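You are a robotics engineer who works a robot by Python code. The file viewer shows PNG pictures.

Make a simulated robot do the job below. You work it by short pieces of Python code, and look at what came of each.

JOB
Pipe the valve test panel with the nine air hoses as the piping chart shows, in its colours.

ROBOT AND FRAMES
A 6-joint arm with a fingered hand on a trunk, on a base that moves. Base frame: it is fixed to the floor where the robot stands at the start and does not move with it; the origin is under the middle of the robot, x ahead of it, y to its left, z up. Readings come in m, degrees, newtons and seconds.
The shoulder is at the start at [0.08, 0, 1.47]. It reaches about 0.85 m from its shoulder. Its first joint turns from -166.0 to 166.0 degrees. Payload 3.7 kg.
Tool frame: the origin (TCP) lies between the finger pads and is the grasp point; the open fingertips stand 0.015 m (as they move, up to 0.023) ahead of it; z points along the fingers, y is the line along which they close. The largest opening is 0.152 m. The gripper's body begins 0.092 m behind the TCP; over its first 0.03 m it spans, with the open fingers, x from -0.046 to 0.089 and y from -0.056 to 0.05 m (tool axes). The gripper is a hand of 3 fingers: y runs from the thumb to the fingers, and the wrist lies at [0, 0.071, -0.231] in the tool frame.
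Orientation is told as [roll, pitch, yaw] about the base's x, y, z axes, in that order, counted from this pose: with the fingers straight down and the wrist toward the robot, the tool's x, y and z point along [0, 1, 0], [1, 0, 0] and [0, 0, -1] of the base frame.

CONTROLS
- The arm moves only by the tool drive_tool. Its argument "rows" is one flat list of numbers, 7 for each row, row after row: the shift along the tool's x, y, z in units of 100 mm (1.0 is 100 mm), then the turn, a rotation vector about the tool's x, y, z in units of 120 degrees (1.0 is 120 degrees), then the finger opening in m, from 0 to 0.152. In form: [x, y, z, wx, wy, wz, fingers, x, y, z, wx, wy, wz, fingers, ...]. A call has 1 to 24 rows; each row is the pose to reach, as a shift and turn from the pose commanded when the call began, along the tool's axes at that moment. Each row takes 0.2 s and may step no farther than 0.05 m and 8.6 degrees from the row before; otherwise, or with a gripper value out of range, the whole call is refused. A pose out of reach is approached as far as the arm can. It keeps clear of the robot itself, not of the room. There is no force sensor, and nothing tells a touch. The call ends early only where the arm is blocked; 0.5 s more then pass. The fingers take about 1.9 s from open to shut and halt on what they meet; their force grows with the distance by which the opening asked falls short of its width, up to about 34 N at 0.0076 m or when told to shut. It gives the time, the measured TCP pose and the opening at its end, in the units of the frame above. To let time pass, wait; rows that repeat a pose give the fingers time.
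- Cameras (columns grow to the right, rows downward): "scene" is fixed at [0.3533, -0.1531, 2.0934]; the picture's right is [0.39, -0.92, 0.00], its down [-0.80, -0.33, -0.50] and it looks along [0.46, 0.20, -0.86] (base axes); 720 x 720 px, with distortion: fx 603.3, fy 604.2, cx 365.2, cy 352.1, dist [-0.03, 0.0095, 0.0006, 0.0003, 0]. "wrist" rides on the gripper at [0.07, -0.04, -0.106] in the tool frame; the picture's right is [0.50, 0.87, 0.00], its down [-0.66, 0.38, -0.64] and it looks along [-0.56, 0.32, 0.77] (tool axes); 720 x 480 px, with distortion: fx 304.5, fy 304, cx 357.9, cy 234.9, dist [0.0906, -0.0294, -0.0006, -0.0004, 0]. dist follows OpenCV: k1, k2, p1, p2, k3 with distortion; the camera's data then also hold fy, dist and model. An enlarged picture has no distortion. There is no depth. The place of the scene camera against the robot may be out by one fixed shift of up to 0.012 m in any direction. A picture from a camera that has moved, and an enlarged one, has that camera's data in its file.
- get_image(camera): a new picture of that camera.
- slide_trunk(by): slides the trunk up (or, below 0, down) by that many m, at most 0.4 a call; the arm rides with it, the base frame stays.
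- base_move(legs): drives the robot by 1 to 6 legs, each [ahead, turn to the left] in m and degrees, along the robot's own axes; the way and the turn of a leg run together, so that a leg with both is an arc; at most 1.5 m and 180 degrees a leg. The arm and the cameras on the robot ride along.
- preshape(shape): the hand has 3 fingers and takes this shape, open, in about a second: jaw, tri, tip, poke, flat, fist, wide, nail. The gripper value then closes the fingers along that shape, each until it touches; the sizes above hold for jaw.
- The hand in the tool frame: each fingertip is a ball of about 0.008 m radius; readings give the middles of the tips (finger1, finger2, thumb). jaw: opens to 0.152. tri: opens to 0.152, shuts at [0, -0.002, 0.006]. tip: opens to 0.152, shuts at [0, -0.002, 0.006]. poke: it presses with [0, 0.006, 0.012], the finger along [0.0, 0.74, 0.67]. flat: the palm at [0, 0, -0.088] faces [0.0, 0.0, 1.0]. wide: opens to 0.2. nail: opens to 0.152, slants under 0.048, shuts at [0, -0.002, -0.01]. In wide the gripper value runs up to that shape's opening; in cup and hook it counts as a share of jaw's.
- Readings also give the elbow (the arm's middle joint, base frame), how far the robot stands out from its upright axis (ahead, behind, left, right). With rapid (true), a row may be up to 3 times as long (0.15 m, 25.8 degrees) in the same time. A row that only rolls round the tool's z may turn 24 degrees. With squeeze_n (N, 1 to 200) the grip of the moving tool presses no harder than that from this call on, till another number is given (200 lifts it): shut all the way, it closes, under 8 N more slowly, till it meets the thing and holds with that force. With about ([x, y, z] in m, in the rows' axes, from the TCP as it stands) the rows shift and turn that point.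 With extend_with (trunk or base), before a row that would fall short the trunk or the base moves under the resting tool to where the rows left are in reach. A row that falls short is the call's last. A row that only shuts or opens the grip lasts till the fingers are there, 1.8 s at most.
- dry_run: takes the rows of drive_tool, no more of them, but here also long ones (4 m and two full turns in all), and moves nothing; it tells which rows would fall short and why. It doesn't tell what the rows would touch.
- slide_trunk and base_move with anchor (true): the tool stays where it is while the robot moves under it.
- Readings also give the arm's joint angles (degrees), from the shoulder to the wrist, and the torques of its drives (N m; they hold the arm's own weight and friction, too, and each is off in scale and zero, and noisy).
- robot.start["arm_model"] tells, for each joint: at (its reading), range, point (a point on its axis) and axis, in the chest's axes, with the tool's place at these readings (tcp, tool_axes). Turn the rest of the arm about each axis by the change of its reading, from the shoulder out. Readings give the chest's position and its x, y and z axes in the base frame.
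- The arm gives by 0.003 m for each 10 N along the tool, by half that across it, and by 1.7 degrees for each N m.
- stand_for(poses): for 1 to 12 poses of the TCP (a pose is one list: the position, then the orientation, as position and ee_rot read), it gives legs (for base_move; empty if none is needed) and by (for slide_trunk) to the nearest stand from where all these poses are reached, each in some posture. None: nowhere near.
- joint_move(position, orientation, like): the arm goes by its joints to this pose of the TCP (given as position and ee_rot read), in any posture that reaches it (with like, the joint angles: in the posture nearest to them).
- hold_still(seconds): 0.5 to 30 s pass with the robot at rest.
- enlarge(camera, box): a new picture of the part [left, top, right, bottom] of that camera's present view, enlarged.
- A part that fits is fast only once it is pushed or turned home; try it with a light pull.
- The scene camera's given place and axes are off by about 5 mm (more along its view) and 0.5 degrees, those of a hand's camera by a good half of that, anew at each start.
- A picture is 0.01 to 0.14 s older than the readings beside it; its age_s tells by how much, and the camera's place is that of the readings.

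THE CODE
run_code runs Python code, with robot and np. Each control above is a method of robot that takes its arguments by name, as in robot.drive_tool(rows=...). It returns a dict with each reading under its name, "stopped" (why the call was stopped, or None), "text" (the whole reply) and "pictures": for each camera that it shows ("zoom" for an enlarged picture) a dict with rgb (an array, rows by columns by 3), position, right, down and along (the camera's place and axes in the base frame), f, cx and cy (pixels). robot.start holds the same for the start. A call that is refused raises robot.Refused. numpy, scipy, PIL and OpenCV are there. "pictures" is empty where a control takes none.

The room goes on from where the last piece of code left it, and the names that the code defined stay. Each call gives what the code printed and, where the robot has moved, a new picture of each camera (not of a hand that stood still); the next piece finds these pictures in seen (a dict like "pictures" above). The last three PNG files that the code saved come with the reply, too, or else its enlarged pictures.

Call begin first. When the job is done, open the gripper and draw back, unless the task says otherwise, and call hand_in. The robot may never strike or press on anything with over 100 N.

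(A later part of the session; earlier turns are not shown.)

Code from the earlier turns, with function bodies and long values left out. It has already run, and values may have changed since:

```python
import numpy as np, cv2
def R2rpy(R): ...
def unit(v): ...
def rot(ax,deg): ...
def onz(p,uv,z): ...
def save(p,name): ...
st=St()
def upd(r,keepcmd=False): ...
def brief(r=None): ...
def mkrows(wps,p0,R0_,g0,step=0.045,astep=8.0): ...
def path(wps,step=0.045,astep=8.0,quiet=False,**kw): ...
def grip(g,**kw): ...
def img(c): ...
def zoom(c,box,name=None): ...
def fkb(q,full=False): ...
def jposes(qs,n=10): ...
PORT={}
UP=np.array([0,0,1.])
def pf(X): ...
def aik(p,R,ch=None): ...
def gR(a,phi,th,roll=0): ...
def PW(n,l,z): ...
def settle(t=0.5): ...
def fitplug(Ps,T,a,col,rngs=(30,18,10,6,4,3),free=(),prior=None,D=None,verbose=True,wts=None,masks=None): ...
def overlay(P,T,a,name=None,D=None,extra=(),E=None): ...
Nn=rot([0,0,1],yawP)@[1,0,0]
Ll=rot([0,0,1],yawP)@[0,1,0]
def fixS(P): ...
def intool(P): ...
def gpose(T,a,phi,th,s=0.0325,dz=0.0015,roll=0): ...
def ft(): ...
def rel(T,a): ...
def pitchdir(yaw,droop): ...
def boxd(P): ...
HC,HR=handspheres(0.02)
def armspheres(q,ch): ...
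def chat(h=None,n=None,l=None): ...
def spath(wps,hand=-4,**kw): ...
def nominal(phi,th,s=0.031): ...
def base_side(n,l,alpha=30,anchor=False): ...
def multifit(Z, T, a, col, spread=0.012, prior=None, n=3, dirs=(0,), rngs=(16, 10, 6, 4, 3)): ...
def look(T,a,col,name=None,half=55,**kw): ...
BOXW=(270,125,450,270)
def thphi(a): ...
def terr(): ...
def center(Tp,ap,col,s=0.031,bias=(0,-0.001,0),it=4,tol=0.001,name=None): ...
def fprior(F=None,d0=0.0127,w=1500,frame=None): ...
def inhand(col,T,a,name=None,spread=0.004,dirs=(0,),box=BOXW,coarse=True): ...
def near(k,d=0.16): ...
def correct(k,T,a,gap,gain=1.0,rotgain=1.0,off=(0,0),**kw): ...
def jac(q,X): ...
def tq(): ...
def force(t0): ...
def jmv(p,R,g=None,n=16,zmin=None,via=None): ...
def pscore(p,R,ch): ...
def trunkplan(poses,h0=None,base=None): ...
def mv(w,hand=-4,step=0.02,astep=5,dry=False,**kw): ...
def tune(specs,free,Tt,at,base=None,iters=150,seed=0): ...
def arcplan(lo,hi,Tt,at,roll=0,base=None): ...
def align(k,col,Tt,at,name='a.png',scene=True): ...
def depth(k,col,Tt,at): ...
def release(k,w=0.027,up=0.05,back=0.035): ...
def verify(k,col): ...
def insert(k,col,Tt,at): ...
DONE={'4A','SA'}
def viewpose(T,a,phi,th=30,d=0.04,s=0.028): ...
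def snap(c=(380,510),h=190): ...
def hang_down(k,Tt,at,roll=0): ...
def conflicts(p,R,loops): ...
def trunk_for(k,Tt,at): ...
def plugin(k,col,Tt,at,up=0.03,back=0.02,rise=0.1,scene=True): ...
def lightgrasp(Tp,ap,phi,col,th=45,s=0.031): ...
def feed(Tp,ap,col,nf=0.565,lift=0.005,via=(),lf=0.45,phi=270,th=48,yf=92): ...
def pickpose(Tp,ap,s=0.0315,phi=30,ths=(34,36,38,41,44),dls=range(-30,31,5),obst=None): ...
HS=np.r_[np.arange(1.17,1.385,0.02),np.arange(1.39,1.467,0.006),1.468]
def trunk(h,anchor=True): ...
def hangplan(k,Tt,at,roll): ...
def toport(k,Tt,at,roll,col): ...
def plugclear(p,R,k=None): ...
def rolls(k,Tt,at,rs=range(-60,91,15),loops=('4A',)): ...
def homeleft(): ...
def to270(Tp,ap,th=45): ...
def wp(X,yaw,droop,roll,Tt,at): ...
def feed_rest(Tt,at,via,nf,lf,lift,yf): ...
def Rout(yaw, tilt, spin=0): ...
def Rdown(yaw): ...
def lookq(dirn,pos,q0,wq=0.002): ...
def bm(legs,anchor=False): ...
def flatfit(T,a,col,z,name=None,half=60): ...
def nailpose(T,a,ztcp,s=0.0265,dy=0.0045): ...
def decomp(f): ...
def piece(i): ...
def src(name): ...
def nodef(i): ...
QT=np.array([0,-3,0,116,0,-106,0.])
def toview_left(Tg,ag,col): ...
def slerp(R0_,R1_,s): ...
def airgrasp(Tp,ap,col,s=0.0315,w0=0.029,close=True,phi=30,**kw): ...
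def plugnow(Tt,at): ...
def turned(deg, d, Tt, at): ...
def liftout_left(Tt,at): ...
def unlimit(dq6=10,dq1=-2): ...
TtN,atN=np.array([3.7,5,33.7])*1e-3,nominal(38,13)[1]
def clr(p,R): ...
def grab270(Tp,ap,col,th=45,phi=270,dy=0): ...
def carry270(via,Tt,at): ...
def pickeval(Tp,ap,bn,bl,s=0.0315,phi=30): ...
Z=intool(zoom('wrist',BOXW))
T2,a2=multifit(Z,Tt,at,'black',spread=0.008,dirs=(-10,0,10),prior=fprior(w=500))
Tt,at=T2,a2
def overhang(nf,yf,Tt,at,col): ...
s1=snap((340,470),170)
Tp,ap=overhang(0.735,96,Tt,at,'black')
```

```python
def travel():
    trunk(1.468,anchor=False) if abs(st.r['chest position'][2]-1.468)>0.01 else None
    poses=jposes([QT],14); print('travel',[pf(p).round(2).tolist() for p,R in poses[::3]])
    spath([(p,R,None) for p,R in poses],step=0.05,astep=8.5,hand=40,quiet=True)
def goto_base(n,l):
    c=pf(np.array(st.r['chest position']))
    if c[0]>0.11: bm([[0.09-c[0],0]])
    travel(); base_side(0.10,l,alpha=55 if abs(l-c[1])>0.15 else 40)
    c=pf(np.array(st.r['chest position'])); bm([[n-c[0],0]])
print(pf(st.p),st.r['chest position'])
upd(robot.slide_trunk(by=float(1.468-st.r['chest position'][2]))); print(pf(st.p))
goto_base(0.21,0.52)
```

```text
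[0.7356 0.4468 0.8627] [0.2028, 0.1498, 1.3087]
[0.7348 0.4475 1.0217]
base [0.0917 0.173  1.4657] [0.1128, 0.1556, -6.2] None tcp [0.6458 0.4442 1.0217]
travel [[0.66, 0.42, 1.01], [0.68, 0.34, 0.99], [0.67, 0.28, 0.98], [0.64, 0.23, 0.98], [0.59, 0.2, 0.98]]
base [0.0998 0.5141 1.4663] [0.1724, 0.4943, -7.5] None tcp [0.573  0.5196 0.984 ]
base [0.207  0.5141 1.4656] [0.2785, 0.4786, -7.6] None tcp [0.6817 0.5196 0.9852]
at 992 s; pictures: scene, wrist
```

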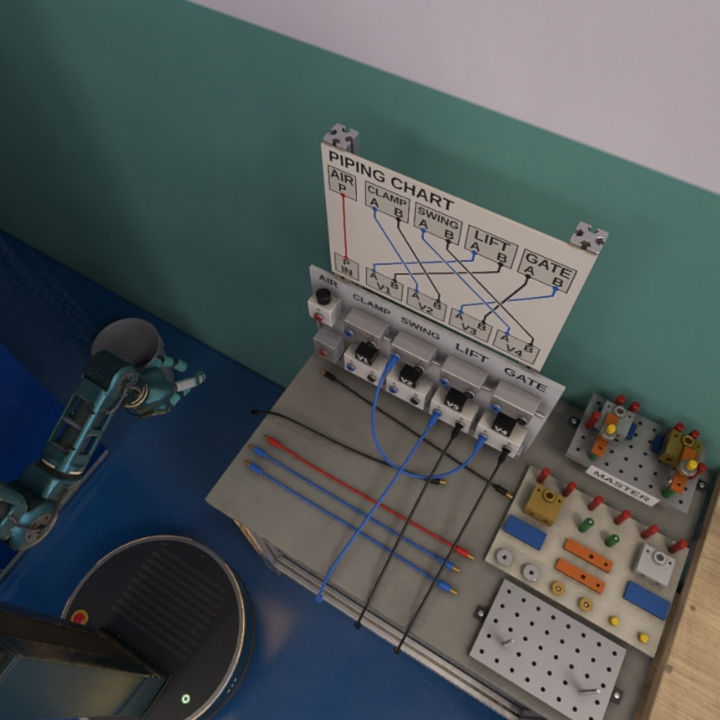

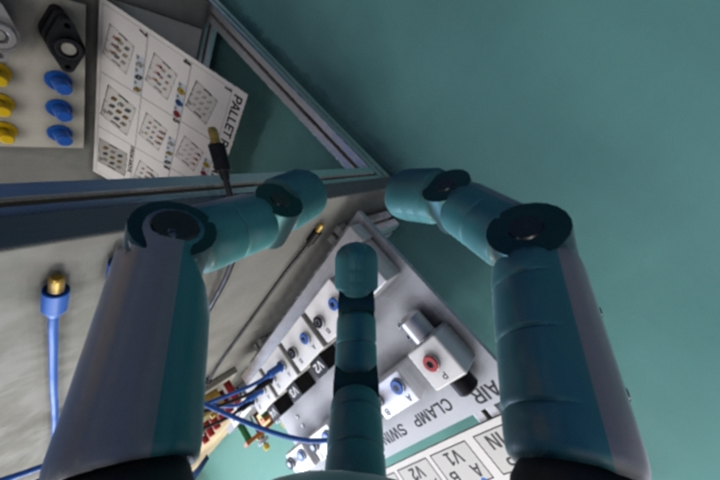

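```python
def pickpose(Tp,ap,s=0.0315,phi=30,ths=(34,36,38,41,44),dls=range(-30,31,5),obst=None):
    G=Tp-ap*s; res=[]; chs=[chat(h) for h in np.arange(1.468,1.29,-0.014)]
    for th in ths:
        for dl in dls:
            R=rot(UP,dl)@gR(ap,phi,th); p=G-R@np.array([0,0,0.0055])
            cl=(boxd(pf(p+HC@R.T))-HR).min()*1e3; m=max(pscore(p,R,ch)[0] for ch in chs)
            ob=0 if obst is None else min(0,(np.linalg.norm((pf(p+HC@R.T))[:,None]-obst[None],axis=2)-HR[:,None]).min()*1e3-5)
            res.append((min(cl,5)+min(m,8)*0.7-0.08*abs(dl)-0.25*abs(th-36)+ob*0.3,th,dl,cl,m,p,R))
    b=max(res,key=lambda t:t[0]); print('pick th %d dyaw %d clear %.1f margin %.1f'%b[1:5]); return b[5],b[6]
def toview(Tg,ag,col,th=22,spread=0.012):
    pv,Rv=viewpose(Tg,ag,30,th=th); out=unit(ag*[1,1,0]); pv=pv+out*0.008
    R1=slerp(Rv,st.cR,0.3)
    mv([(pv+UP*0.05+out*0.03,R1,0.045),(pv,Rv,None)],hand=5,step=0.03,astep=7); settle()
    return look(Tg,ag,col,'a.png',spread=spread,dirs=(-12,0,12))
Tp,ap=toview(Tp,ap,'black')
pickpose(Tp,ap);
```

```text
mv: clear 29 cap -0.7 []
Traceback (most recent call last):
  File "code163", line 15, in <module>
    Tp,ap=toview(Tp,ap,'black')
          ~~~~~~^^^^^^^^^^^^^^^
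  File "code163", line 13, in toview
    mv([(pv+UP*0.05+out*0.03,R1,0.045),(pv,Rv,None)],hand=5,step=0.03,astep=7); settle()
    ~~^^^^^^^^^^^^^^^^^^^^^^^^^^^^^^^^^^^^^^^^^^^^^^^^^^^^^^^^^^^^^^^^^^^^^^^^
RuntimeError: no route
at 992 s; pictures: none, as the robot has not moved
```

```python
pickpose(Tp,ap)
for th in (5,14,22,30):
    pv,Rv=viewpose(Tp,ap,30,th=th)
    print(th,[[round(pscore(pv+d,Rv,chat(h))[0]) for h in (1.35,1.40,1.44,1.468)] for d in (Ll*0.008,UP*0.05+Ll*0.04)], (aik(pv,Rv,chat(1.42)) or [[np.zeros(1)]])[0][0].round())
```

```text
pick th 41 dyaw 0 clear 5.3 margin 10.0
5 [[1, -99, -99, -99], [-18, -5, -99, -99]] [0.]
14 [[-8, 5, -99, -99], [-21, -10, 1, -99]] [0.]
22 [[-11, 2, -99, -99], [-23, -13, -3, 6]] [  16.   47.    0.   23.  -11. -102.  -52.]
30 [[-13, -1, 12, -99], [-24, -15, -6, 2]] [  12.   41.    0.   36.  -16. -109.  -47.]
at 992 s; pictures: none, as the robot has not moved
```

```python
def ride(p,R,g=None,hmax=1.445,hand=5):
    m,h=max((pscore(p,R,chat(h))[0],h) for h in np.arange(1.25,hmax,0.006)); h0=st.r['chest position'][2]
    if h0<1.46: upd(robot.slide_trunk(by=float(1.468-h0))); h0=st.r['chest position'][2]
    dz=h0-h; cl=min((boxd(pf(p+UP*z+HC@R.T))-HR).min() for z in np.linspace(0,dz,6))*1e3
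    print('ride h %.3f margin %.0f clear %.0f'%(h,m,cl)); assert cl>hand and m>3
    w,e=jmv(p+UP*dz,R,g); spath(w,step=0.04,astep=8,hand=hand,quiet=True)
    upd(robot.slide_trunk(by=float(-dz))); settle()
def toview(Tg,ag,col,th=28,spread=0.012):
    pv,Rv=viewpose(Tg,ag,30,th=th); out=unit(ag*[1,1,0]); ride(pv+out*0.008,Rv,0.045)
    return look(Tg,ag,col,'a.png',spread=spread,dirs=(-12,0,12))
Tp,ap=toview(Tp,ap,'black')
pickpose(Tp,ap);
```

```text
ride h 1.436 margin 13 clear 34
jmv {'m': 9.0, 'jump': 5.8, 'hand': 52.0, 'arm': 144.0, 'q': [12.0, 45.0, 0.0, 24.0, -14.0, -101.0, -46.0], 'q5': 101.1} z [0.97 0.93 0.9  0.88 0.88 0.89] n [0.69 0.72 0.74 0.74 0.74 0.72]
fit n [(107, 140)] med res 0.58 {}
plug [0.7415 0.4368 0.7925] yaw 95.5 droop 46.8
pick th 44 dyaw -5 clear 4.5 margin 7.9
at 997 s; pictures: scene, wrist, a.png
```

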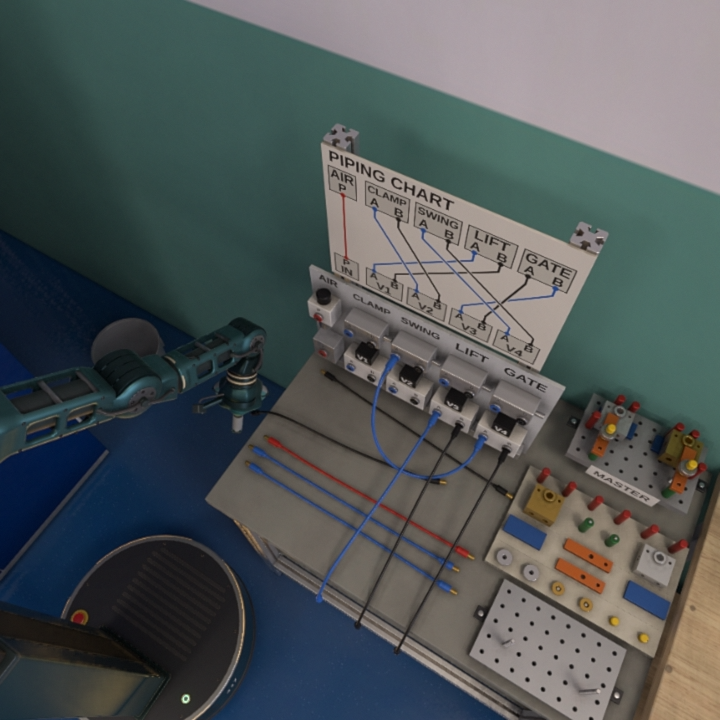

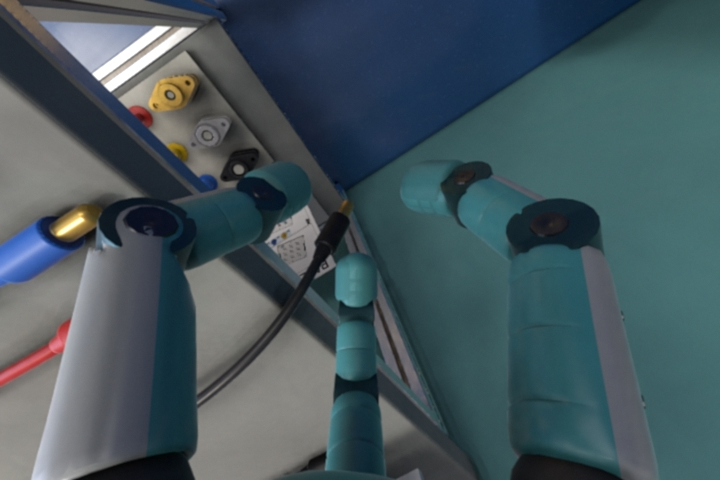

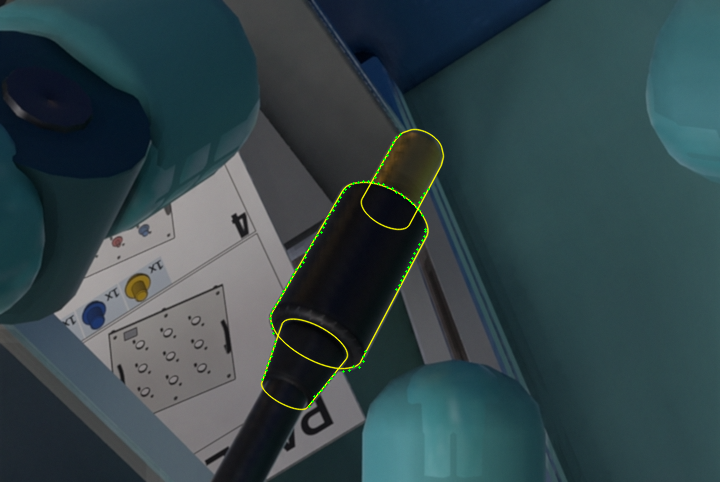

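```python
Tp=PW(0.740,0.4375,0.7945); ap=pitchdir(93,47.3)
Tt,at=airgrasp(Tp,ap,'black',ths=(36,38,41))
print(st.q)
```

```text
pick th 41 dyaw 0 clear 2.5 margin 10.5
mv: clear 3 cap 4.3 []
Traceback (most recent call last):
  File "code166", line 2, in <module>
    Tt,at=airgrasp(Tp,ap,'black',ths=(36,38,41))
          ~~~~~~~~^^^^^^^^^^^^^^^^^^^^^^^^^^^^^^
  File "code144", line 5, in airgrasp
    mv(w,hand=1,step=0.008,astep=3); settle()
    ~~^^^^^^^^^^^^^^^^^^^^^^^^^^^^^
RuntimeError: no route
at 997 s; pictures: none, as the robot has not moved
```

```python
def stair(w,hand=1,step=0.008,astep=3,dmax=0.0125,dry=False):
    poses=mkrows(w,st.cp,st.cR,st.g,step,astep); h0=st.r['chest position'][2]
    hs=h0+np.arange(-30,31)*0.006; hs=hs[(hs<1.472)&(hs>1.17)]; chs=[chat(h) for h in hs]; i0=int(np.argmin(abs(hs-h0)))
    cost=np.full(len(hs),1e9); cost[i0]=0; back=[]; pp,pR=st.cp,st.cR; Sc=[]
    for p,R,g in poses:
        S=np.array([pscore(p,R,ch)[0] for ch in chs]); Sc.append(S); c=np.where(S<1.5,1e6,np.clip(10-S,0,None)**2*0.2)
        okd={d:(boxd(pf(pp+UP*d*0.006+HC@pR.T))-HR).min()*1e3>=hand or d==0 for d in range(-2,3)}
        new=np.full(len(hs),1e9); b=np.zeros(len(hs),int)
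        for j in range(len(hs)):
            for d in range(-2,3):
                i=j-d
                if 0<=i<len(hs) and okd[d]:
                    v=cost[i]+c[j]+(0 if d==0 else 1+abs(d*0.006-(p-pp)[2])*300)
                    if v<new[j]: new[j]=v; b[j]=i
        cost=new; back.append(b); pp,pR=p,R
    j=int(np.argmin(cost)); tot=cost[j]; seq=[]
    for b in back[::-1]: seq.append(j); j=b[j]
    seq=seq[::-1]; cl=min((boxd(pf(p+HC@R.T))-HR).min() for p,R,g in poses)*1e3
    print('stair clear %.0f'%cl,[(round(float(hs[j]),3),round(float(S[j]))) for j,S in zip(seq,Sc)])
    if dry: return
    if tot>1e5 or cl<hand: raise RuntimeError('no stair')
    cur=i0; buf=[]
    def flush():
        if buf:
            path(buf,step=0.05,astep=8.5,quiet=True); buf.clear()
            if not st.ok: raise RuntimeError('move stopped')
    for j,ps in zip(seq,poses):
        if j!=cur:
            flush(); upd(robot.slide_trunk(by=float(hs[j]-hs[cur]))); cur=j
        buf.append(ps)
    flush()
def mv2(w,hand=1,step=0.008,astep=3):
    poses=[(st.cp,st.cR,st.g)]+mkrows(w,st.cp,st.cR,st.g,step,astep); segs,cap=trunkplan(poses)
    if segs is not None and len(segs)<=2 and min(s[3] for s in segs)>4: mv(w,hand=hand,step=step,astep=astep)
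    else: stair(w,hand,step,astep)
def airgrasp(Tp,ap,col,s=0.0315,w0=0.029,close=True,phi=30,**kw):
    p,R=pickpose(Tp,ap,s,phi,**kw); f=np.radians(phi); e=R@np.array([np.cos(f),np.sin(f),0]); u=unit(e*0.85-R[:,2]*0.5)
    w=[(p+u*0.026,slerp(R,st.cR,0.3),w0+0.004),(p+u*0.009,slerp(R,st.cR,0.08),w0),(p+u*0.001,R,None)]
    mv2(w,hand=1); settle()
    Tt,at=center(Tp,ap,col,s,name='a.png'); rel(Tt,at)
    e=Tt-at*s-np.array([0,-0.001,0.0055])
    if np.linalg.norm(e)>0.002 or not close: st.Tt,st.at=Tt,at; raise RuntimeError('not closing')
    grip(0.0,squeeze_n=10,quiet=True); settle(0.5); print(ft())
    th,ph=thphi(at); return inhand(col,*nominal(ph,th-11,s-0.002),'b.png')
Tt,at=airgrasp(Tp,ap,'black',ths=(36,38,41))
print(st.q)
```

```text
pick th 41 dyaw 0 clear 2.5 margin 10.5
stair clear 3 [(1.424, 12), (1.412, 11), (1.406, 12), (1.394, 11), (1.382, 9), (1.382, 11), (1.376, 10), (1.376, 11), (1.37, 12)]
fit n [(95, 149)] med res 0.29 {}
  centre err [-0.876   2.0069 -2.818 ] (39.4, 30.1) track [-1.05   -0.734  -0.7798]
fit n [(90, 148)] med res 0.36 {}
  centre err [-0.9376  0.9665  2.4552] (40.1, 29.6) track [ 0.362  -1.8187 -0.6801]
fit n [(96, 151)] med res 0.47 {}
  centre err [ 0.0356  0.709  -0.1448] (40.3, 29.3) track [-1.6348 -1.8852 -0.1858]
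s 15.3 up 15.7 left -0.3 d 15.7 | s 39.0 up -10.6 left -19.1 d 21.9 | s 38.5 up -8.3 left 18.8 d 20.5
('rho', array([11.6, 11.8, 13.8]), 'z', array([6. , 6.1, 5.2]), 'w', 0.0105, 'h', array([-31.9, -32.5, -31.6]))
fit n [(59, 124)] med res 0.66 {}
  T_t [ 5.3132  8.2003 49.9541] (31.6, 18.3)
s 35.5 up 26.1 left 3.7 d 26.4 | s 45.5 up 9.8 left -2.6 d 10.2 | s 44.5 up 12.9 left 19.3 d 23.2
[  8.   53.3   0.   12.5 -23.7 -97.6 -37.6]
at 1012 s; pictures: scene, wrist, a.png, b.png
```

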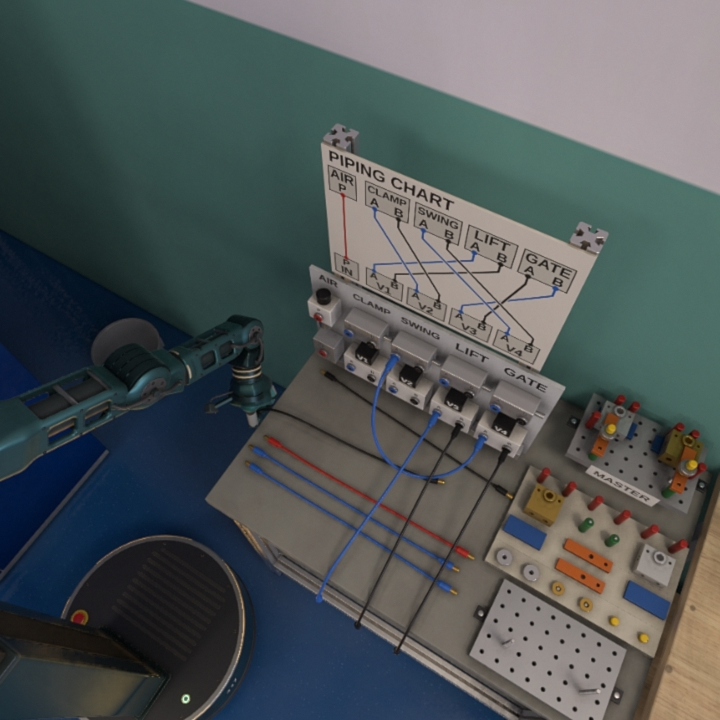

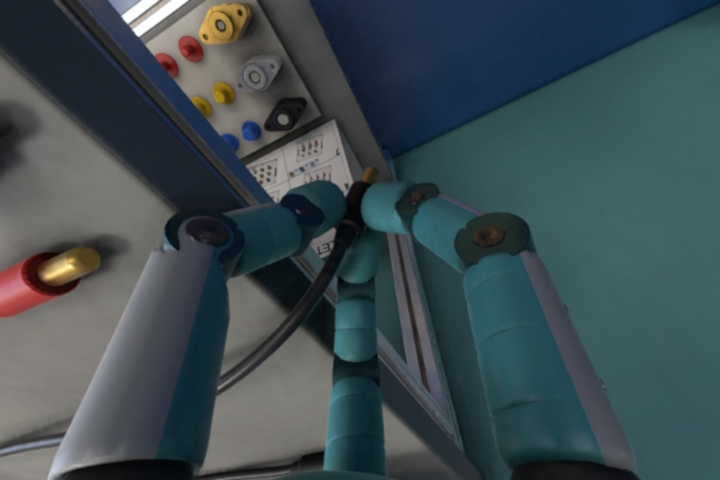

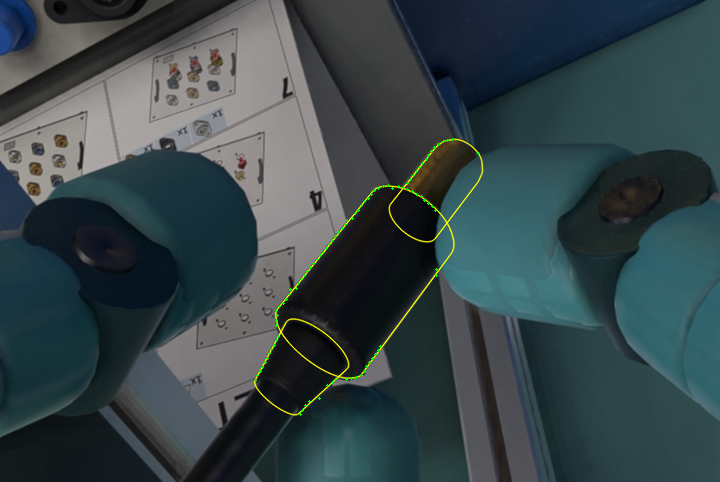

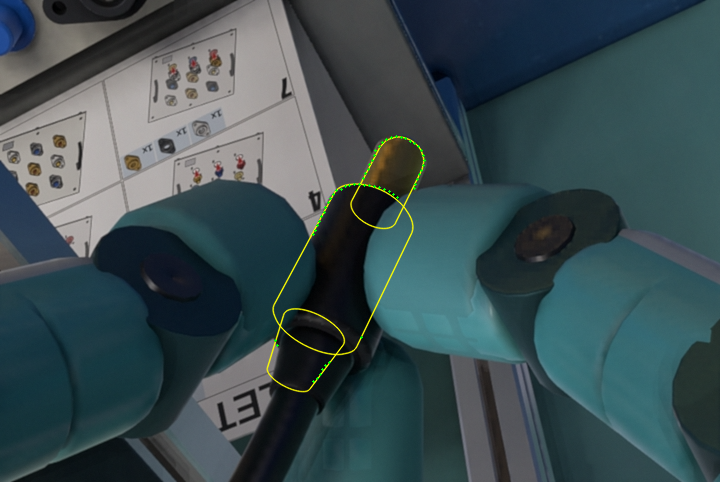

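```python
src('fprior'); src('multifit')
Z=intool(zoom('wrist',BOXW)); ims=[]
for th,ph,s in ((30,20,0.034),(22,30,0.035),(35,10,0.033)):
    T0,a0=nominal(ph,th,s)
    T2,a2,_=fitplug([Z],T0,a0,'black',rngs=(25,18,12,8,5,3),prior=fprior(w=3000)); print(T2*1e3,thphi(a2)); rel(T2,a2)
    ims.append(overlay(Z,T2,a2,E=st.fitdat[0][2])[80:,180:520])
save(np.hstack([Z['rgb'][80:,180:520]]+ims),'a.png')
```

```text
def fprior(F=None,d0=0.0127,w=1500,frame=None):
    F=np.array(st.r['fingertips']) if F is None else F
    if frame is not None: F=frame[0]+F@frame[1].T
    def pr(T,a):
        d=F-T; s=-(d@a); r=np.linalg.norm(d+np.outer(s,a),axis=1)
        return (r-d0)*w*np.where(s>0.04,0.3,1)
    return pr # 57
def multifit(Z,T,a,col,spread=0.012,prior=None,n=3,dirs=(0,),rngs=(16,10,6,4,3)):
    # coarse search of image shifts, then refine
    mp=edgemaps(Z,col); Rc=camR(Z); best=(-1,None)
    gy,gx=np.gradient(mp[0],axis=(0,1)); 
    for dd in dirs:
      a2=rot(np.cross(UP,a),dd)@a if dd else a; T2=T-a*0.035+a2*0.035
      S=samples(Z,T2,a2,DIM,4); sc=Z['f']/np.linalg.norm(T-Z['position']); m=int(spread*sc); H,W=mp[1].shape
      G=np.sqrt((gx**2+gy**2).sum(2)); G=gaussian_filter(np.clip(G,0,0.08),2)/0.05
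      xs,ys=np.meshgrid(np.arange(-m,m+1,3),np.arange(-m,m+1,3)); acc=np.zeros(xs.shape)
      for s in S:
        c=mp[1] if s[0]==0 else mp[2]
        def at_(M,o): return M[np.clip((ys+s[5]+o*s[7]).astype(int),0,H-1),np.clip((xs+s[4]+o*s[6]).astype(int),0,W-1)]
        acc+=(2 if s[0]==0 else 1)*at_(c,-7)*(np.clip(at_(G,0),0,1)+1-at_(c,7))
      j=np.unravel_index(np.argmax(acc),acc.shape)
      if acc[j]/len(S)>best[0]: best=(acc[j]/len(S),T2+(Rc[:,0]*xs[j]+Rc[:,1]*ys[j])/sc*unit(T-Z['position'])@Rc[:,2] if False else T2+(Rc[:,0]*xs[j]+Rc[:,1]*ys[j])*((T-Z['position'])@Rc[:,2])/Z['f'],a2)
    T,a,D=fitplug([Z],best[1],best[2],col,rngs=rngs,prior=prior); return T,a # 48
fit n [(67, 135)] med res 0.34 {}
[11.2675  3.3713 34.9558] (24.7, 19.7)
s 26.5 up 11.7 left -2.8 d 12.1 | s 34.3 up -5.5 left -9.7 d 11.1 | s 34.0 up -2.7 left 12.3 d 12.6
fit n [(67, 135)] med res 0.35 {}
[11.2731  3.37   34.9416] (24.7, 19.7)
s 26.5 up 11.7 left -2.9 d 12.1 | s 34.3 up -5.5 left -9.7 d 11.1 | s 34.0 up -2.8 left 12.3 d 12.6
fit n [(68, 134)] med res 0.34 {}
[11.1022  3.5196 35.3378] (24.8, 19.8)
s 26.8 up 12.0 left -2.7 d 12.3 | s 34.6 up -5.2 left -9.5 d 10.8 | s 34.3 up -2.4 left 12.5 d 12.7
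at 1012 s; pictures: a.png
```

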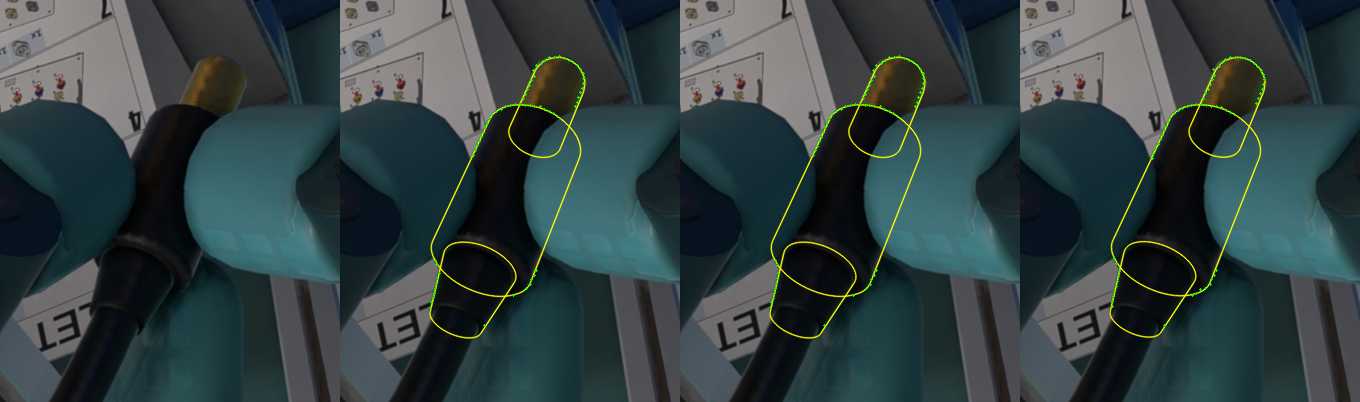

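```python
def inhand2(col,T0=None,a0=None,name=None,box=None):
    Z=intool(zoom('wrist',box or BOXW)); res=[]
    starts=[nominal(ph,th,s) for th,ph,s in ((24,42,0.030),(24,20,0.033),(13,35,0.029))]+([(T0,a0)] if T0 is not None else [])
    for T,a in starts:
        try: T2,a2,_=fitplug([Z],T,a,col,rngs=(22,14,9,6,4,3),prior=fprior(w=2500),verbose=False)
        except Exception as e: continue
        d=st.fitdat[0]; res.append((len(d[1])-3*np.abs(fprior(w=1000)(T2,a2)).sum(),T2,a2,d[2]))
    sc,T,a,E=max(res,key=lambda t:t[0]); print('  T_t',(T*1e3).round(1),thphi(a),[round(r[0]) for r in res]); rel(T,a)
    if name: overlay(Z,T,a,name,E=E)
    return T,a
Tt,at=np.array([11.27,3.37,34.95])*1e-3,nominal(19.7,24.7)[1]
by=1.468-st.r['chest position'][2]; print([round((boxd(pf(st.cp+UP*z+HC@st.cR.T))-HR).min()*1e3) for z in np.linspace(0,by,8)])
upd(robot.slide_trunk(by=float(by))); print(plugnow(Tt,at),st.q)
T,y,dr=plugnow(Tt,at)
S=[[T[0]-0.01,0.50,0.90,85,25,0],[0.72,0.60,0.98,65,-5,0],[0.76,0.56,1.18,35,-20,-10],[0.80,0.42,1.34,10,-15,-20],[0.70,0.20,1.355,0,-10,-20],[0.62,0.13,1.33,0,-5,-25],[0.62,0.13,1.21,0,0,-30],[0.72,0.19,1.10,0,0,-50],[0.82,0.20,0.99,0,0,-65]]
F=[[.01,.01,.01,10,15,20],[.03,.02,.02,15,15,20],[.03,.03,.02,15,15,25],[.02,.03,.01,15,12,30],[.02,.02,.01,15,12,30],[.01,.01,.01,12,10,30],[.01,.01,.01,12,12,30],[.01,0,.01,5,10,20],[0]*6]
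w=tune(S,F,Tt,at); mv(w,dry=True)
```

```text
[4, 8, 12, 19, 27, 37, 49, 62]
(array([0.7377, 0.428 , 0.8855]), np.float64(103.11155991819109), np.float64(63.745391367011315)) [  8.   53.8   0.   11.3 -23.7 -97.  -37.3]
tuned 7.6
[[  0.73   0.5    0.9   89.33  16.73 -13.44]
 [  0.73   0.6    0.97  52.56  -5.67  -8.68]
 [  0.76   0.59   1.18  33.21 -33.77 -20.81]
 [  0.79   0.4    1.34  10.5  -27.   -10.73]
 [  0.72   0.2    1.35 -15.   -22.   -24.59]
 [  0.63   0.12   1.32  -5.95 -15.   -51.21]
 [  0.61   0.13   1.2   -6.35  -9.7  -58.84]
 [  0.72   0.19   1.1    0.38   2.65 -56.99]
 [  0.82   0.2    0.99   0.     0.   -65.  ]]
mv: clear 61 cap 7.0 [(0, 82, 1.456, 5)]
at 1014 s; pictures: scene, wrist
```

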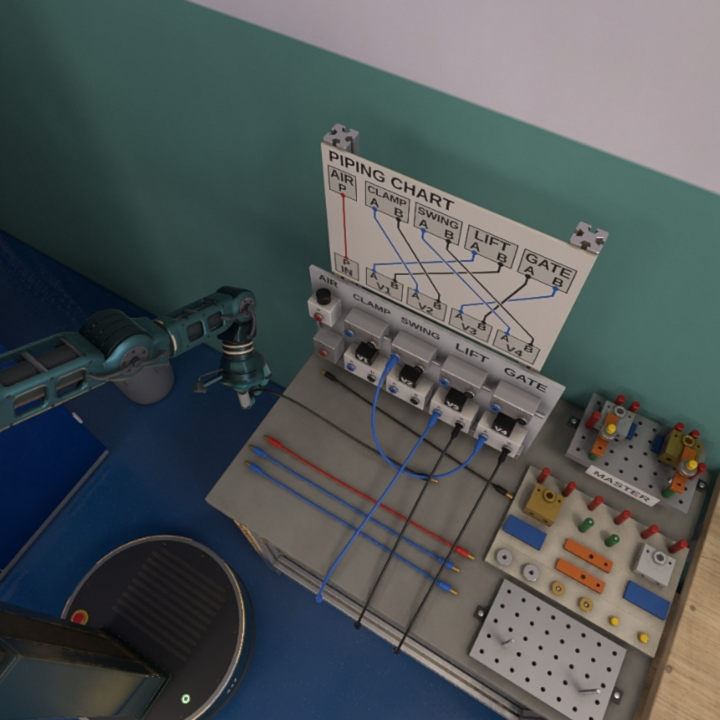

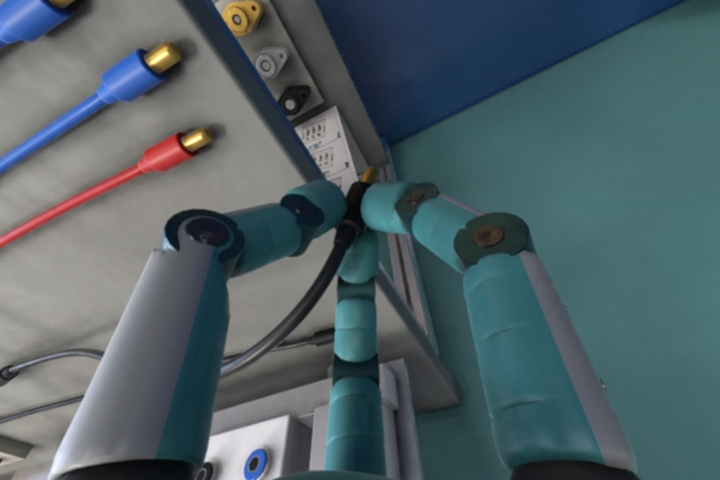

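```python
ims=[]
mv(w[:2],step=0.018,astep=5); ims.append(snap())
mv(w[2:4],step=0.02,astep=5); settle(1); ims.append(snap()); print(ft()[:6])
mv(w[4:6],step=0.018,astep=5); settle(3); ims.append(snap()); print(ft()[:6])
save(np.hstack(ims),'a.png')
```

```text
mv: clear 61 cap 8.5 [(0, 10, 1.462, 7), (9, 14, 1.45, 6), (13, 20, 1.468, 8)]
!! None clock: 1015.5
position: [0.7938, 0.309, 0.9196]
ee_rot: [3.2, -2.6, 25.1]
grip_width: 0.0102
shape: tri
fingertips: [[0.0099, 0.006, 0.006], [-0.0102, 0.0059, 0.0061], [-0.0002, -0.0138, 0.0052]]
joint angles: [8.9, 58.3, 0.0, 1.8, -21.8, -91.4, -37.1]
joint torques: [-0.05, 15.85, -0.2, 3.06, -0.23, -0.66, -0.04]
elbow: [0.6541, 0.3831, 1.3132]
out of reach, approached as far as the arm can: row 1 (row 1: joint 3 at its end (1 is at the shoulder); short by 0.004 m and 3.0 degrees)
joints allow a turn about the tool's z of: [0.0, 0.0]
trunk travel left (down, up): [-0.823, 0.017]
robot x, y, h
Traceback (most recent call last):
  File "code170", line 2, in <module>
    mv(w[:2],step=0.018,astep=5); ims.append(snap())
    ~~^^^^^^^^^^^^^^^^^^^^^^^^^^
RuntimeError: move stopped
at 1016 s; pictures: scene, wrist
```

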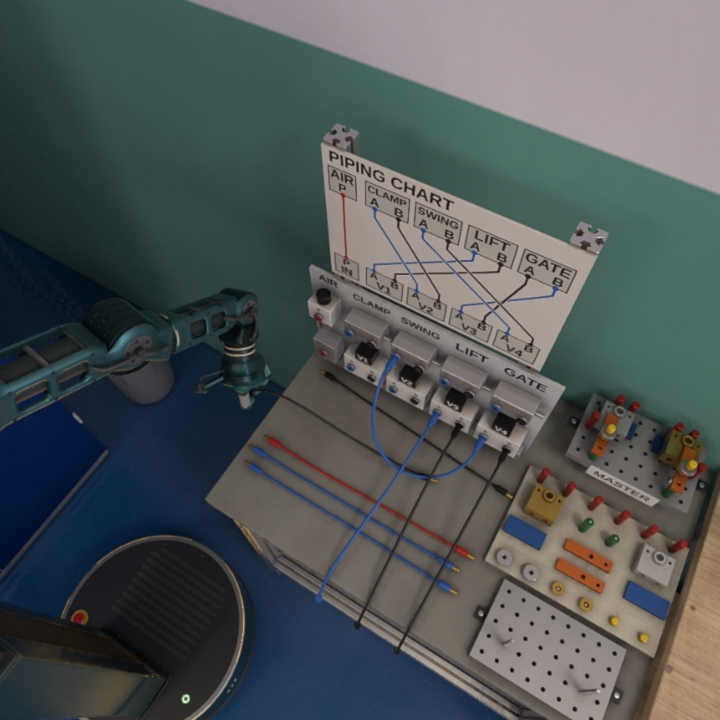

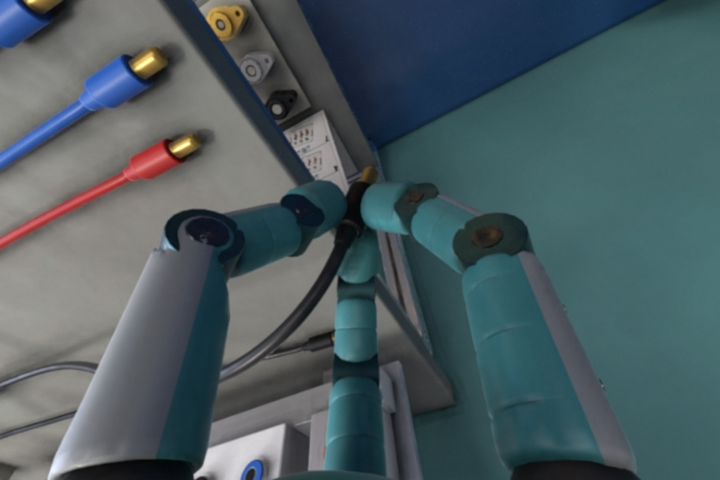

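```python
q=np.array([4,44,0,32,-18,-98,-33.]); p,R=fkb(q); print(pf(p),pf(R@at),[pf(x[0]).round(3).tolist() for x in jposes([q],5)])
r=robot.joint_move(position=[float(x) for x in p],orientation=[float(x) for x in R2rpy(R)],like=[float(x) for x in q]); upd(r); brief(); print(ft()[:6],plugnow(Tt,at))
```

```text
[0.7827 0.4634 0.906 ] [ 0.0956  0.4665 -0.8794] [[0.754, 0.426, 0.916], [0.764, 0.435, 0.911], [0.772, 0.444, 0.908], [0.778, 0.454, 0.907], [0.783, 0.463, 0.906]]
t 1017.1 p [0.8399 0.3488 0.906 ] rpy [-3.1, -12.0, 23.9] w 0.0102 q [3.9, 43.5, 0.0, 33.9, -18.1, -99.1, -33.3] stop None
('rho', array([11.6, 11.5, 13.8]), 'z', array([6. , 5.3, 5.2]), 'w', 0.0102) (array([0.7866, 0.4771, 0.872 ]), np.float64(78.07923076851223), np.float64(61.5073428595003))
at 1017 s; pictures: scene, wrist
```

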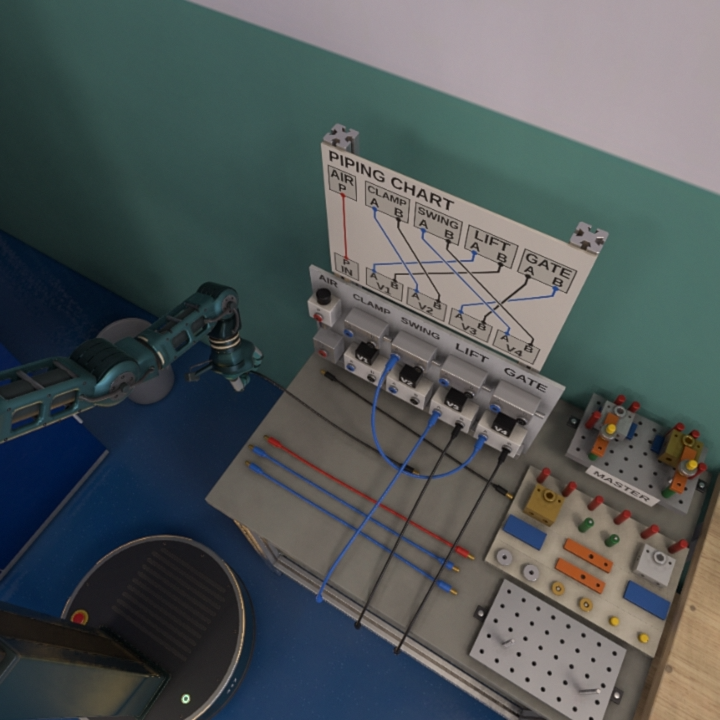

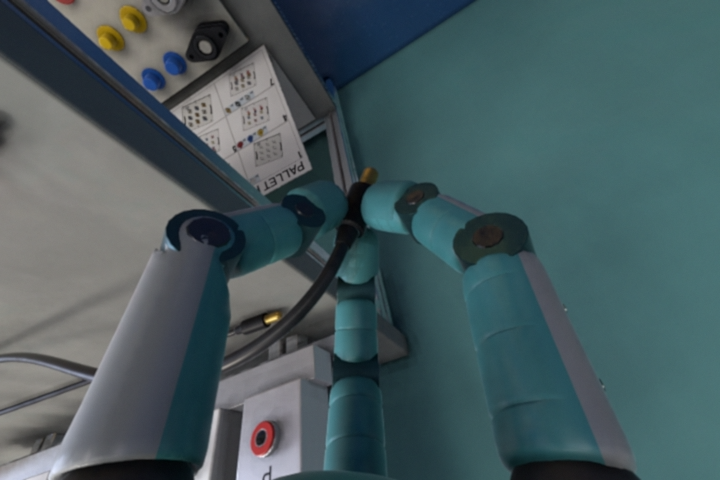

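```python
def pscore(p,R,ch):
    s=aik(p,R,ch)
    if not s: return -99,None
    q,mg=s[0]
    C,r=armspheres(q,ch) if ch[0][2]<1.36 else (None,None)
    ca=(boxd(pf(C))-r).min()*500 if C is not None else 99
    return min(mg,(q[3]-19)*0.9,abs(q[5])-8,ca),q
S=[[0.79,0.53,0.90,75,25,0],[0.80,0.61,0.98,55,-5,-5],[0.82,0.58,1.18,33,-25,-15],[0.82,0.40,1.34,10,-20,-15],[0.72,0.20,1.355,-10,-18,-25],[0.63,0.13,1.33,-5,-12,-45],[0.62,0.13,1.21,-5,-8,-55],[0.72,0.19,1.10,0,0,-57],[0.82,0.20,0.99,0,0,-65]]
F=[[.01,.01,.01,10,15,20],[.03,.02,.02,15,15,20],[.02,.03,.02,15,15,25],[.01,.03,.01,15,12,30],[.02,.02,.01,15,12,30],[.01,.01,.01,12,10,30],[.01,.01,.01,8,12,20],[.01,0,.01,5,10,20],[0]*6]
w=tune(S,F,Tt,at); mv(w,dry=True)
ims=[]
mv(w[:2],step=0.018,astep=5); ims.append(snap())
mv(w[2:4],step=0.02,astep=5); settle(1); ims.append(snap()); print(ft()[:6])
mv(w[4:6],step=0.018,astep=5); settle(3); ims.append(snap()); print(ft()[:6])
save(np.hstack(ims),'a.png')
```

```text
tuned 12.9
[[  0.79   0.53   0.91  73.67  14.95 -11.92]
 [  0.8    0.63   0.97  44.85  10.   -11.76]
 [  0.82   0.6    1.16  33.15 -30.35  -8.08]
 [  0.82   0.39   1.35  -1.91 -20.19   1.36]
 [  0.74   0.18   1.35 -22.24 -20.5    3.2 ]
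 [  0.64   0.12   1.32  -9.53 -22.   -42.64]
 [  0.62   0.13   1.21 -12.85 -17.02 -56.97]
 [  0.72   0.19   1.09  -0.28   5.71 -41.24]
 [  0.82   0.2    0.99   0.     0.   -65.  ]]
mv: clear 81 cap 12.3 [(0, 82, 1.444, 9)]
('rho', array([11.8, 11.7, 13.1]), 'z', array([6.2, 6.3, 5.9]), 'w', 0.0103)
('rho', array([11.8, 11.7, 13.1]), 'z', array([6.2, 6.3, 5.9]), 'w', 0.0103)
at 1038 s; pictures: scene, wrist, a.png
```

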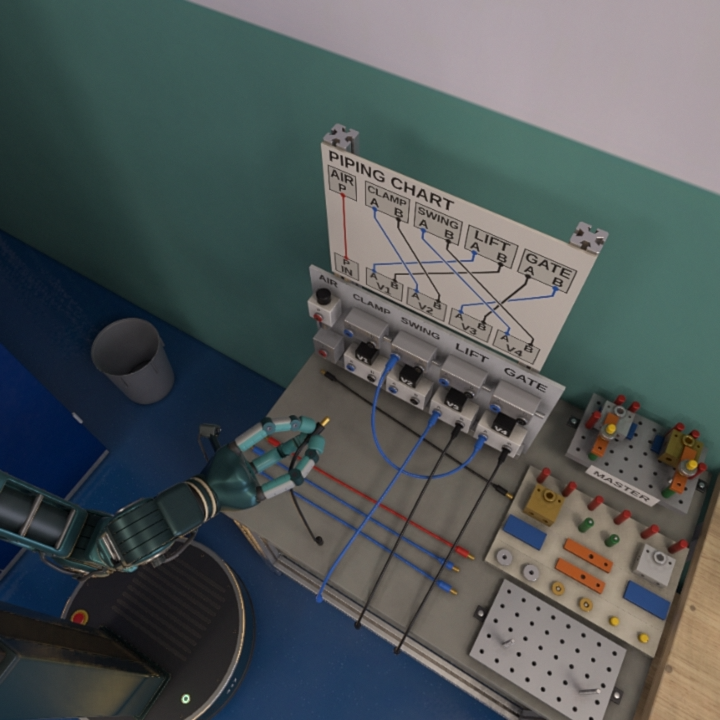

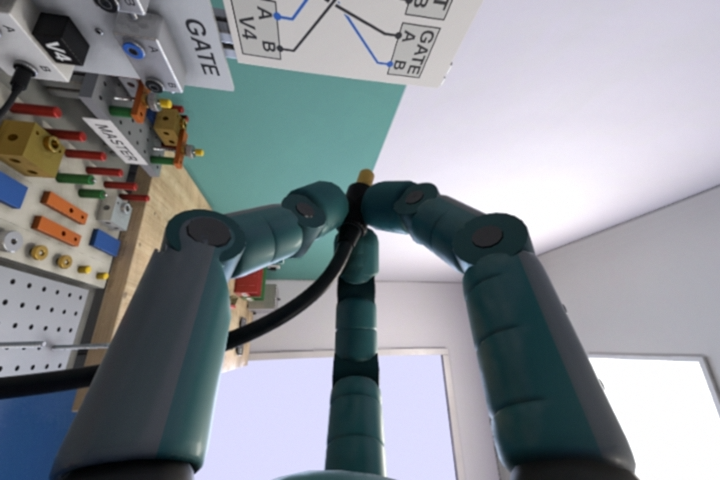

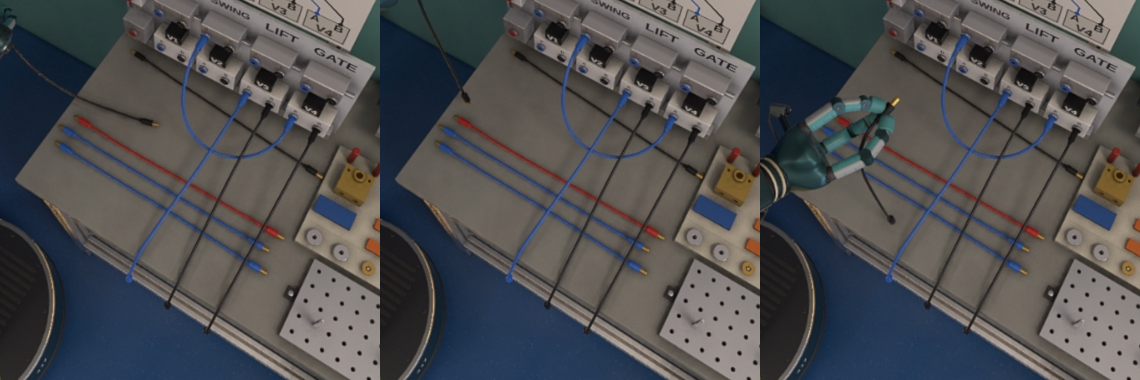

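```python
Sx=fixS(img('scene')); print(pf(onz(Sx,(320,542),0.88)))
S=[[0.64,0.12,1.32,-9.5,-22,-42],[0.565,0.115,1.32,-8,-12,-45],[0.565,0.115,1.21,-8,-8,-55],[0.72,0.19,1.09,0,3,-45],[0.82,0.20,0.99,0,0,-65]]
F=[[0]*6,[0,0,0,8,10,20],[0,0,0,8,10,20],[.01,0,.01,5,10,20],[0]*6]
w=tune(S,F,Tt,at)[1:]; mv(w,dry=True)
mv(w[:1],step=0.012,astep=4); settle(3); a1=snap()
save(a1,'a.png')
```

```text
[0.5585 0.1199 0.88  ]
tuned 17.0
[[  0.64   0.12   1.32  -9.5  -22.   -42.  ]
 [  0.56   0.12   1.32  -8.6  -22.   -51.8 ]
 [  0.56   0.12   1.21  -7.73 -10.43 -58.95]
 [  0.72   0.19   1.09   0.02   1.32 -52.01]
 [  0.82   0.2    0.99   0.     0.   -65.  ]]
mv: clear 87 cap 13.7 [(0, 30, 1.448, 11)]
at 1050 s; pictures: scene, wrist, a.png
```

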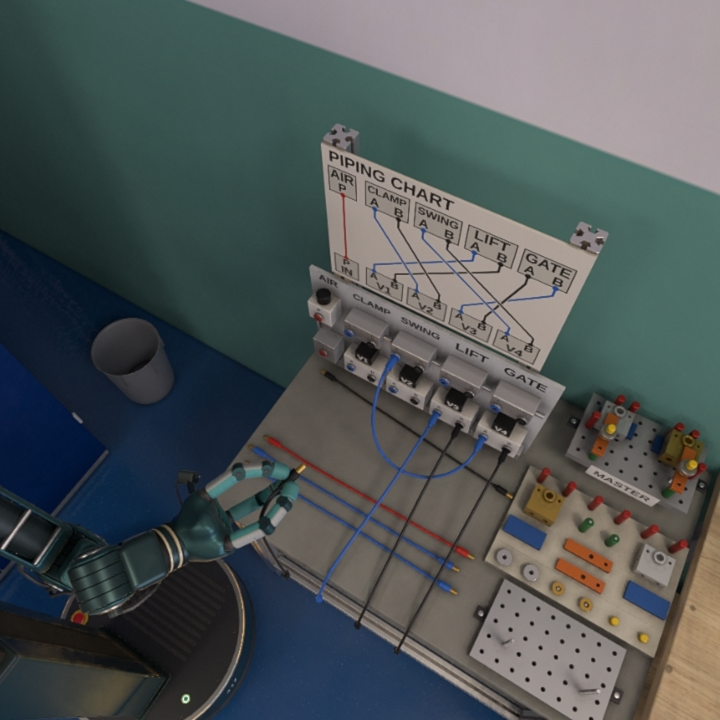

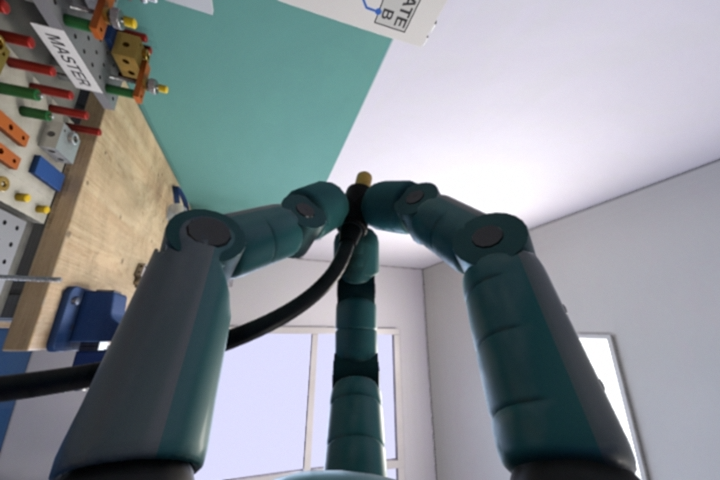

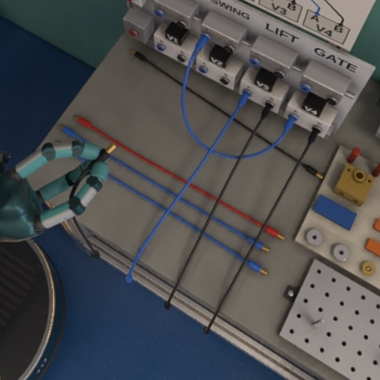

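```python
mv(w[1:],step=0.016,astep=5); settle(1); print(ft()[:6])
Tt,at=inhand2('black',Tt,at,'a.png')
rolls('2B',Tt,at,rs=range(-90,-29,10))
```

```text
('rho', array([11.8, 11.7, 13.3]), 'z', array([6.2, 6.3, 4.6]), 'w', 0.0109)
  T_t [ 4.8  1.2 37.4] (11.2, 15.0) [4, 64, 59, 65]
s 29.4 up 5.6 left 11.5 d 12.8 | s 33.0 up 7.6 left -7.8 d 10.9 | s 33.8 up -12.9 left 0.8 d 12.9
 roll -90 plug 30 3A box -1 kin 31 {}
 roll -80 plug 27 3A box 11 kin 37 {}
 roll -70 plug 24 3A box 12 kin 35 {}
 roll -60 plug 20 3A box 12 kin 37 {'4A': {'palm': 11}}
 roll -50 plug 16 3A box 12 kin 36 {'4A': {'palm': 5}}
 roll -40 plug 11 3A box 12 kin 33 {'4A': {'palm': 0}}
 roll -30 plug 7 3A box 12 kin 30 {'4A': {'palm': -7, 'wrist': 10}}
at 1059 s; pictures: scene, wrist, a.png
```

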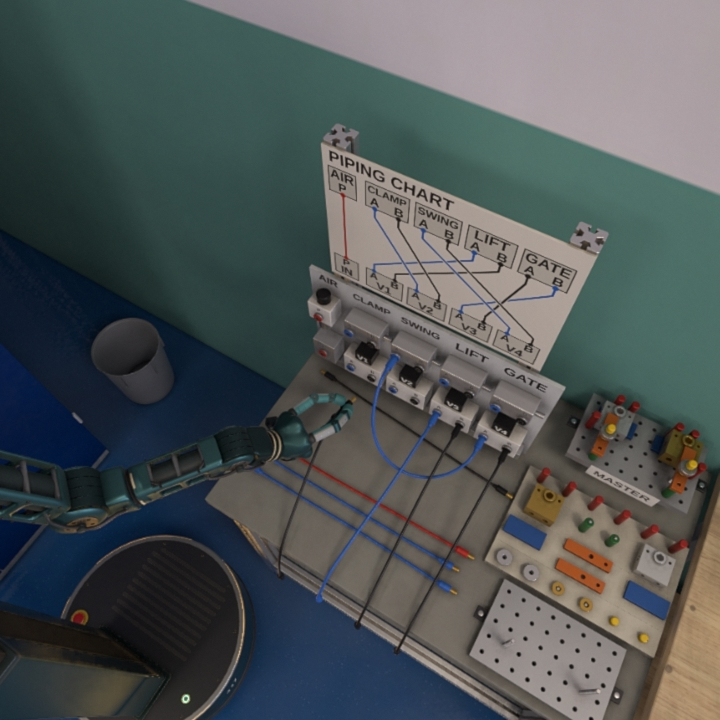

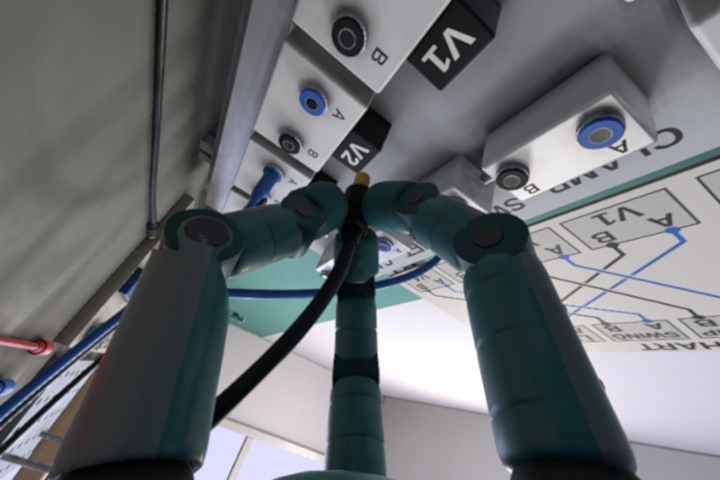

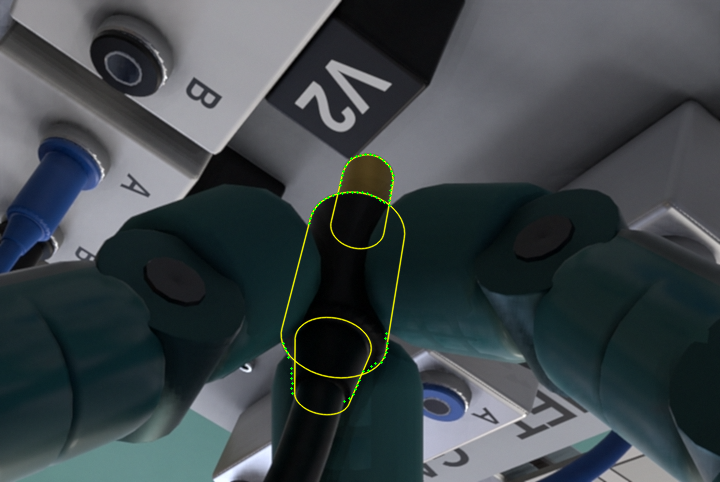

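```python
mv([wp(PW(0.845,0.16,0.955),0,0,-55,Tt,at),wp(PORT['2B']-Nn*0.03,0,0,-55,Tt,at)],step=0.012,astep=4,hand=8); settle()
def plugin(k,col,Tt,at,up=0.03,back=0.02,away=None,scene=True):
    trunk_for(k,Tt,at); Tt,at=align(k,col,Tt,at,scene=scene); st.Tt,st.at=Tt,at
    if st.aligned and insert(k,col,Tt,at):
        DONE.add(k); release(k,up=up,back=back)
        mv([(st.cp+(UP*0.1-Nn*0.01 if away is None else away),None,None)],step=0.015); save(verify(k,col),'b.png'); return True
    return False
print(plugin('2B','black',Tt,at,away=Ll*0.08+UP*0.03-Nn*0.01))
```

```text
trunk for 2B 1.21 28 [ 47.  46.   0.  59.  30. -69. -35.]
fit n [(83, 143)] med res 0.41 {}
  2B tip n-31.3 l0.85 z-0.51 yaw -1.8 pitch 0.4 | hand [ 5.3  0.2 34.8] (9.8, 22.1) edges [80, 38] ['SB', '2A', '2B'] [ 0.3  0.7 -0.2]
  2B tip n-11.8 l0.39 z0.03 yaw -0.0 pitch 0.3 | hand [ 5.2  0.1 34.8] (9.8, 21.4) edges [81, 31] ['SB', '2A', '2B'] [0.1 0.5 0.5]
  2B tip n-5.8 l0.63 z0.86 yaw 0.2 pitch -0.5 | hand [ 5.2 -0.  34.7] (9.6, 21.0) edges [82, 30] ['SB', '2A', '2B'] [ 1.7  0.5 -0.2]
  2B tip n-6.6 l0.13 z-0.24 yaw 0.4 pitch -0.3 | hand [ 5.2  0.2 34.8] (9.9, 21.9) edges [79, 30] ['SB', '2A', '2B'] [ 2.1 -0.2  0.3]
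  cmd:arm/force 7.0:5.2/3N 12.0:9.0/5N 18.0:11.3/12N 20.5:13.0/14N 23.0:16.3/13N 11.8:16.1/-4N SEATED
  verify 2B [16.  -0.7 -0. ] 42
True
at 1090 s; pictures: scene, wrist, a.png, b.png
```

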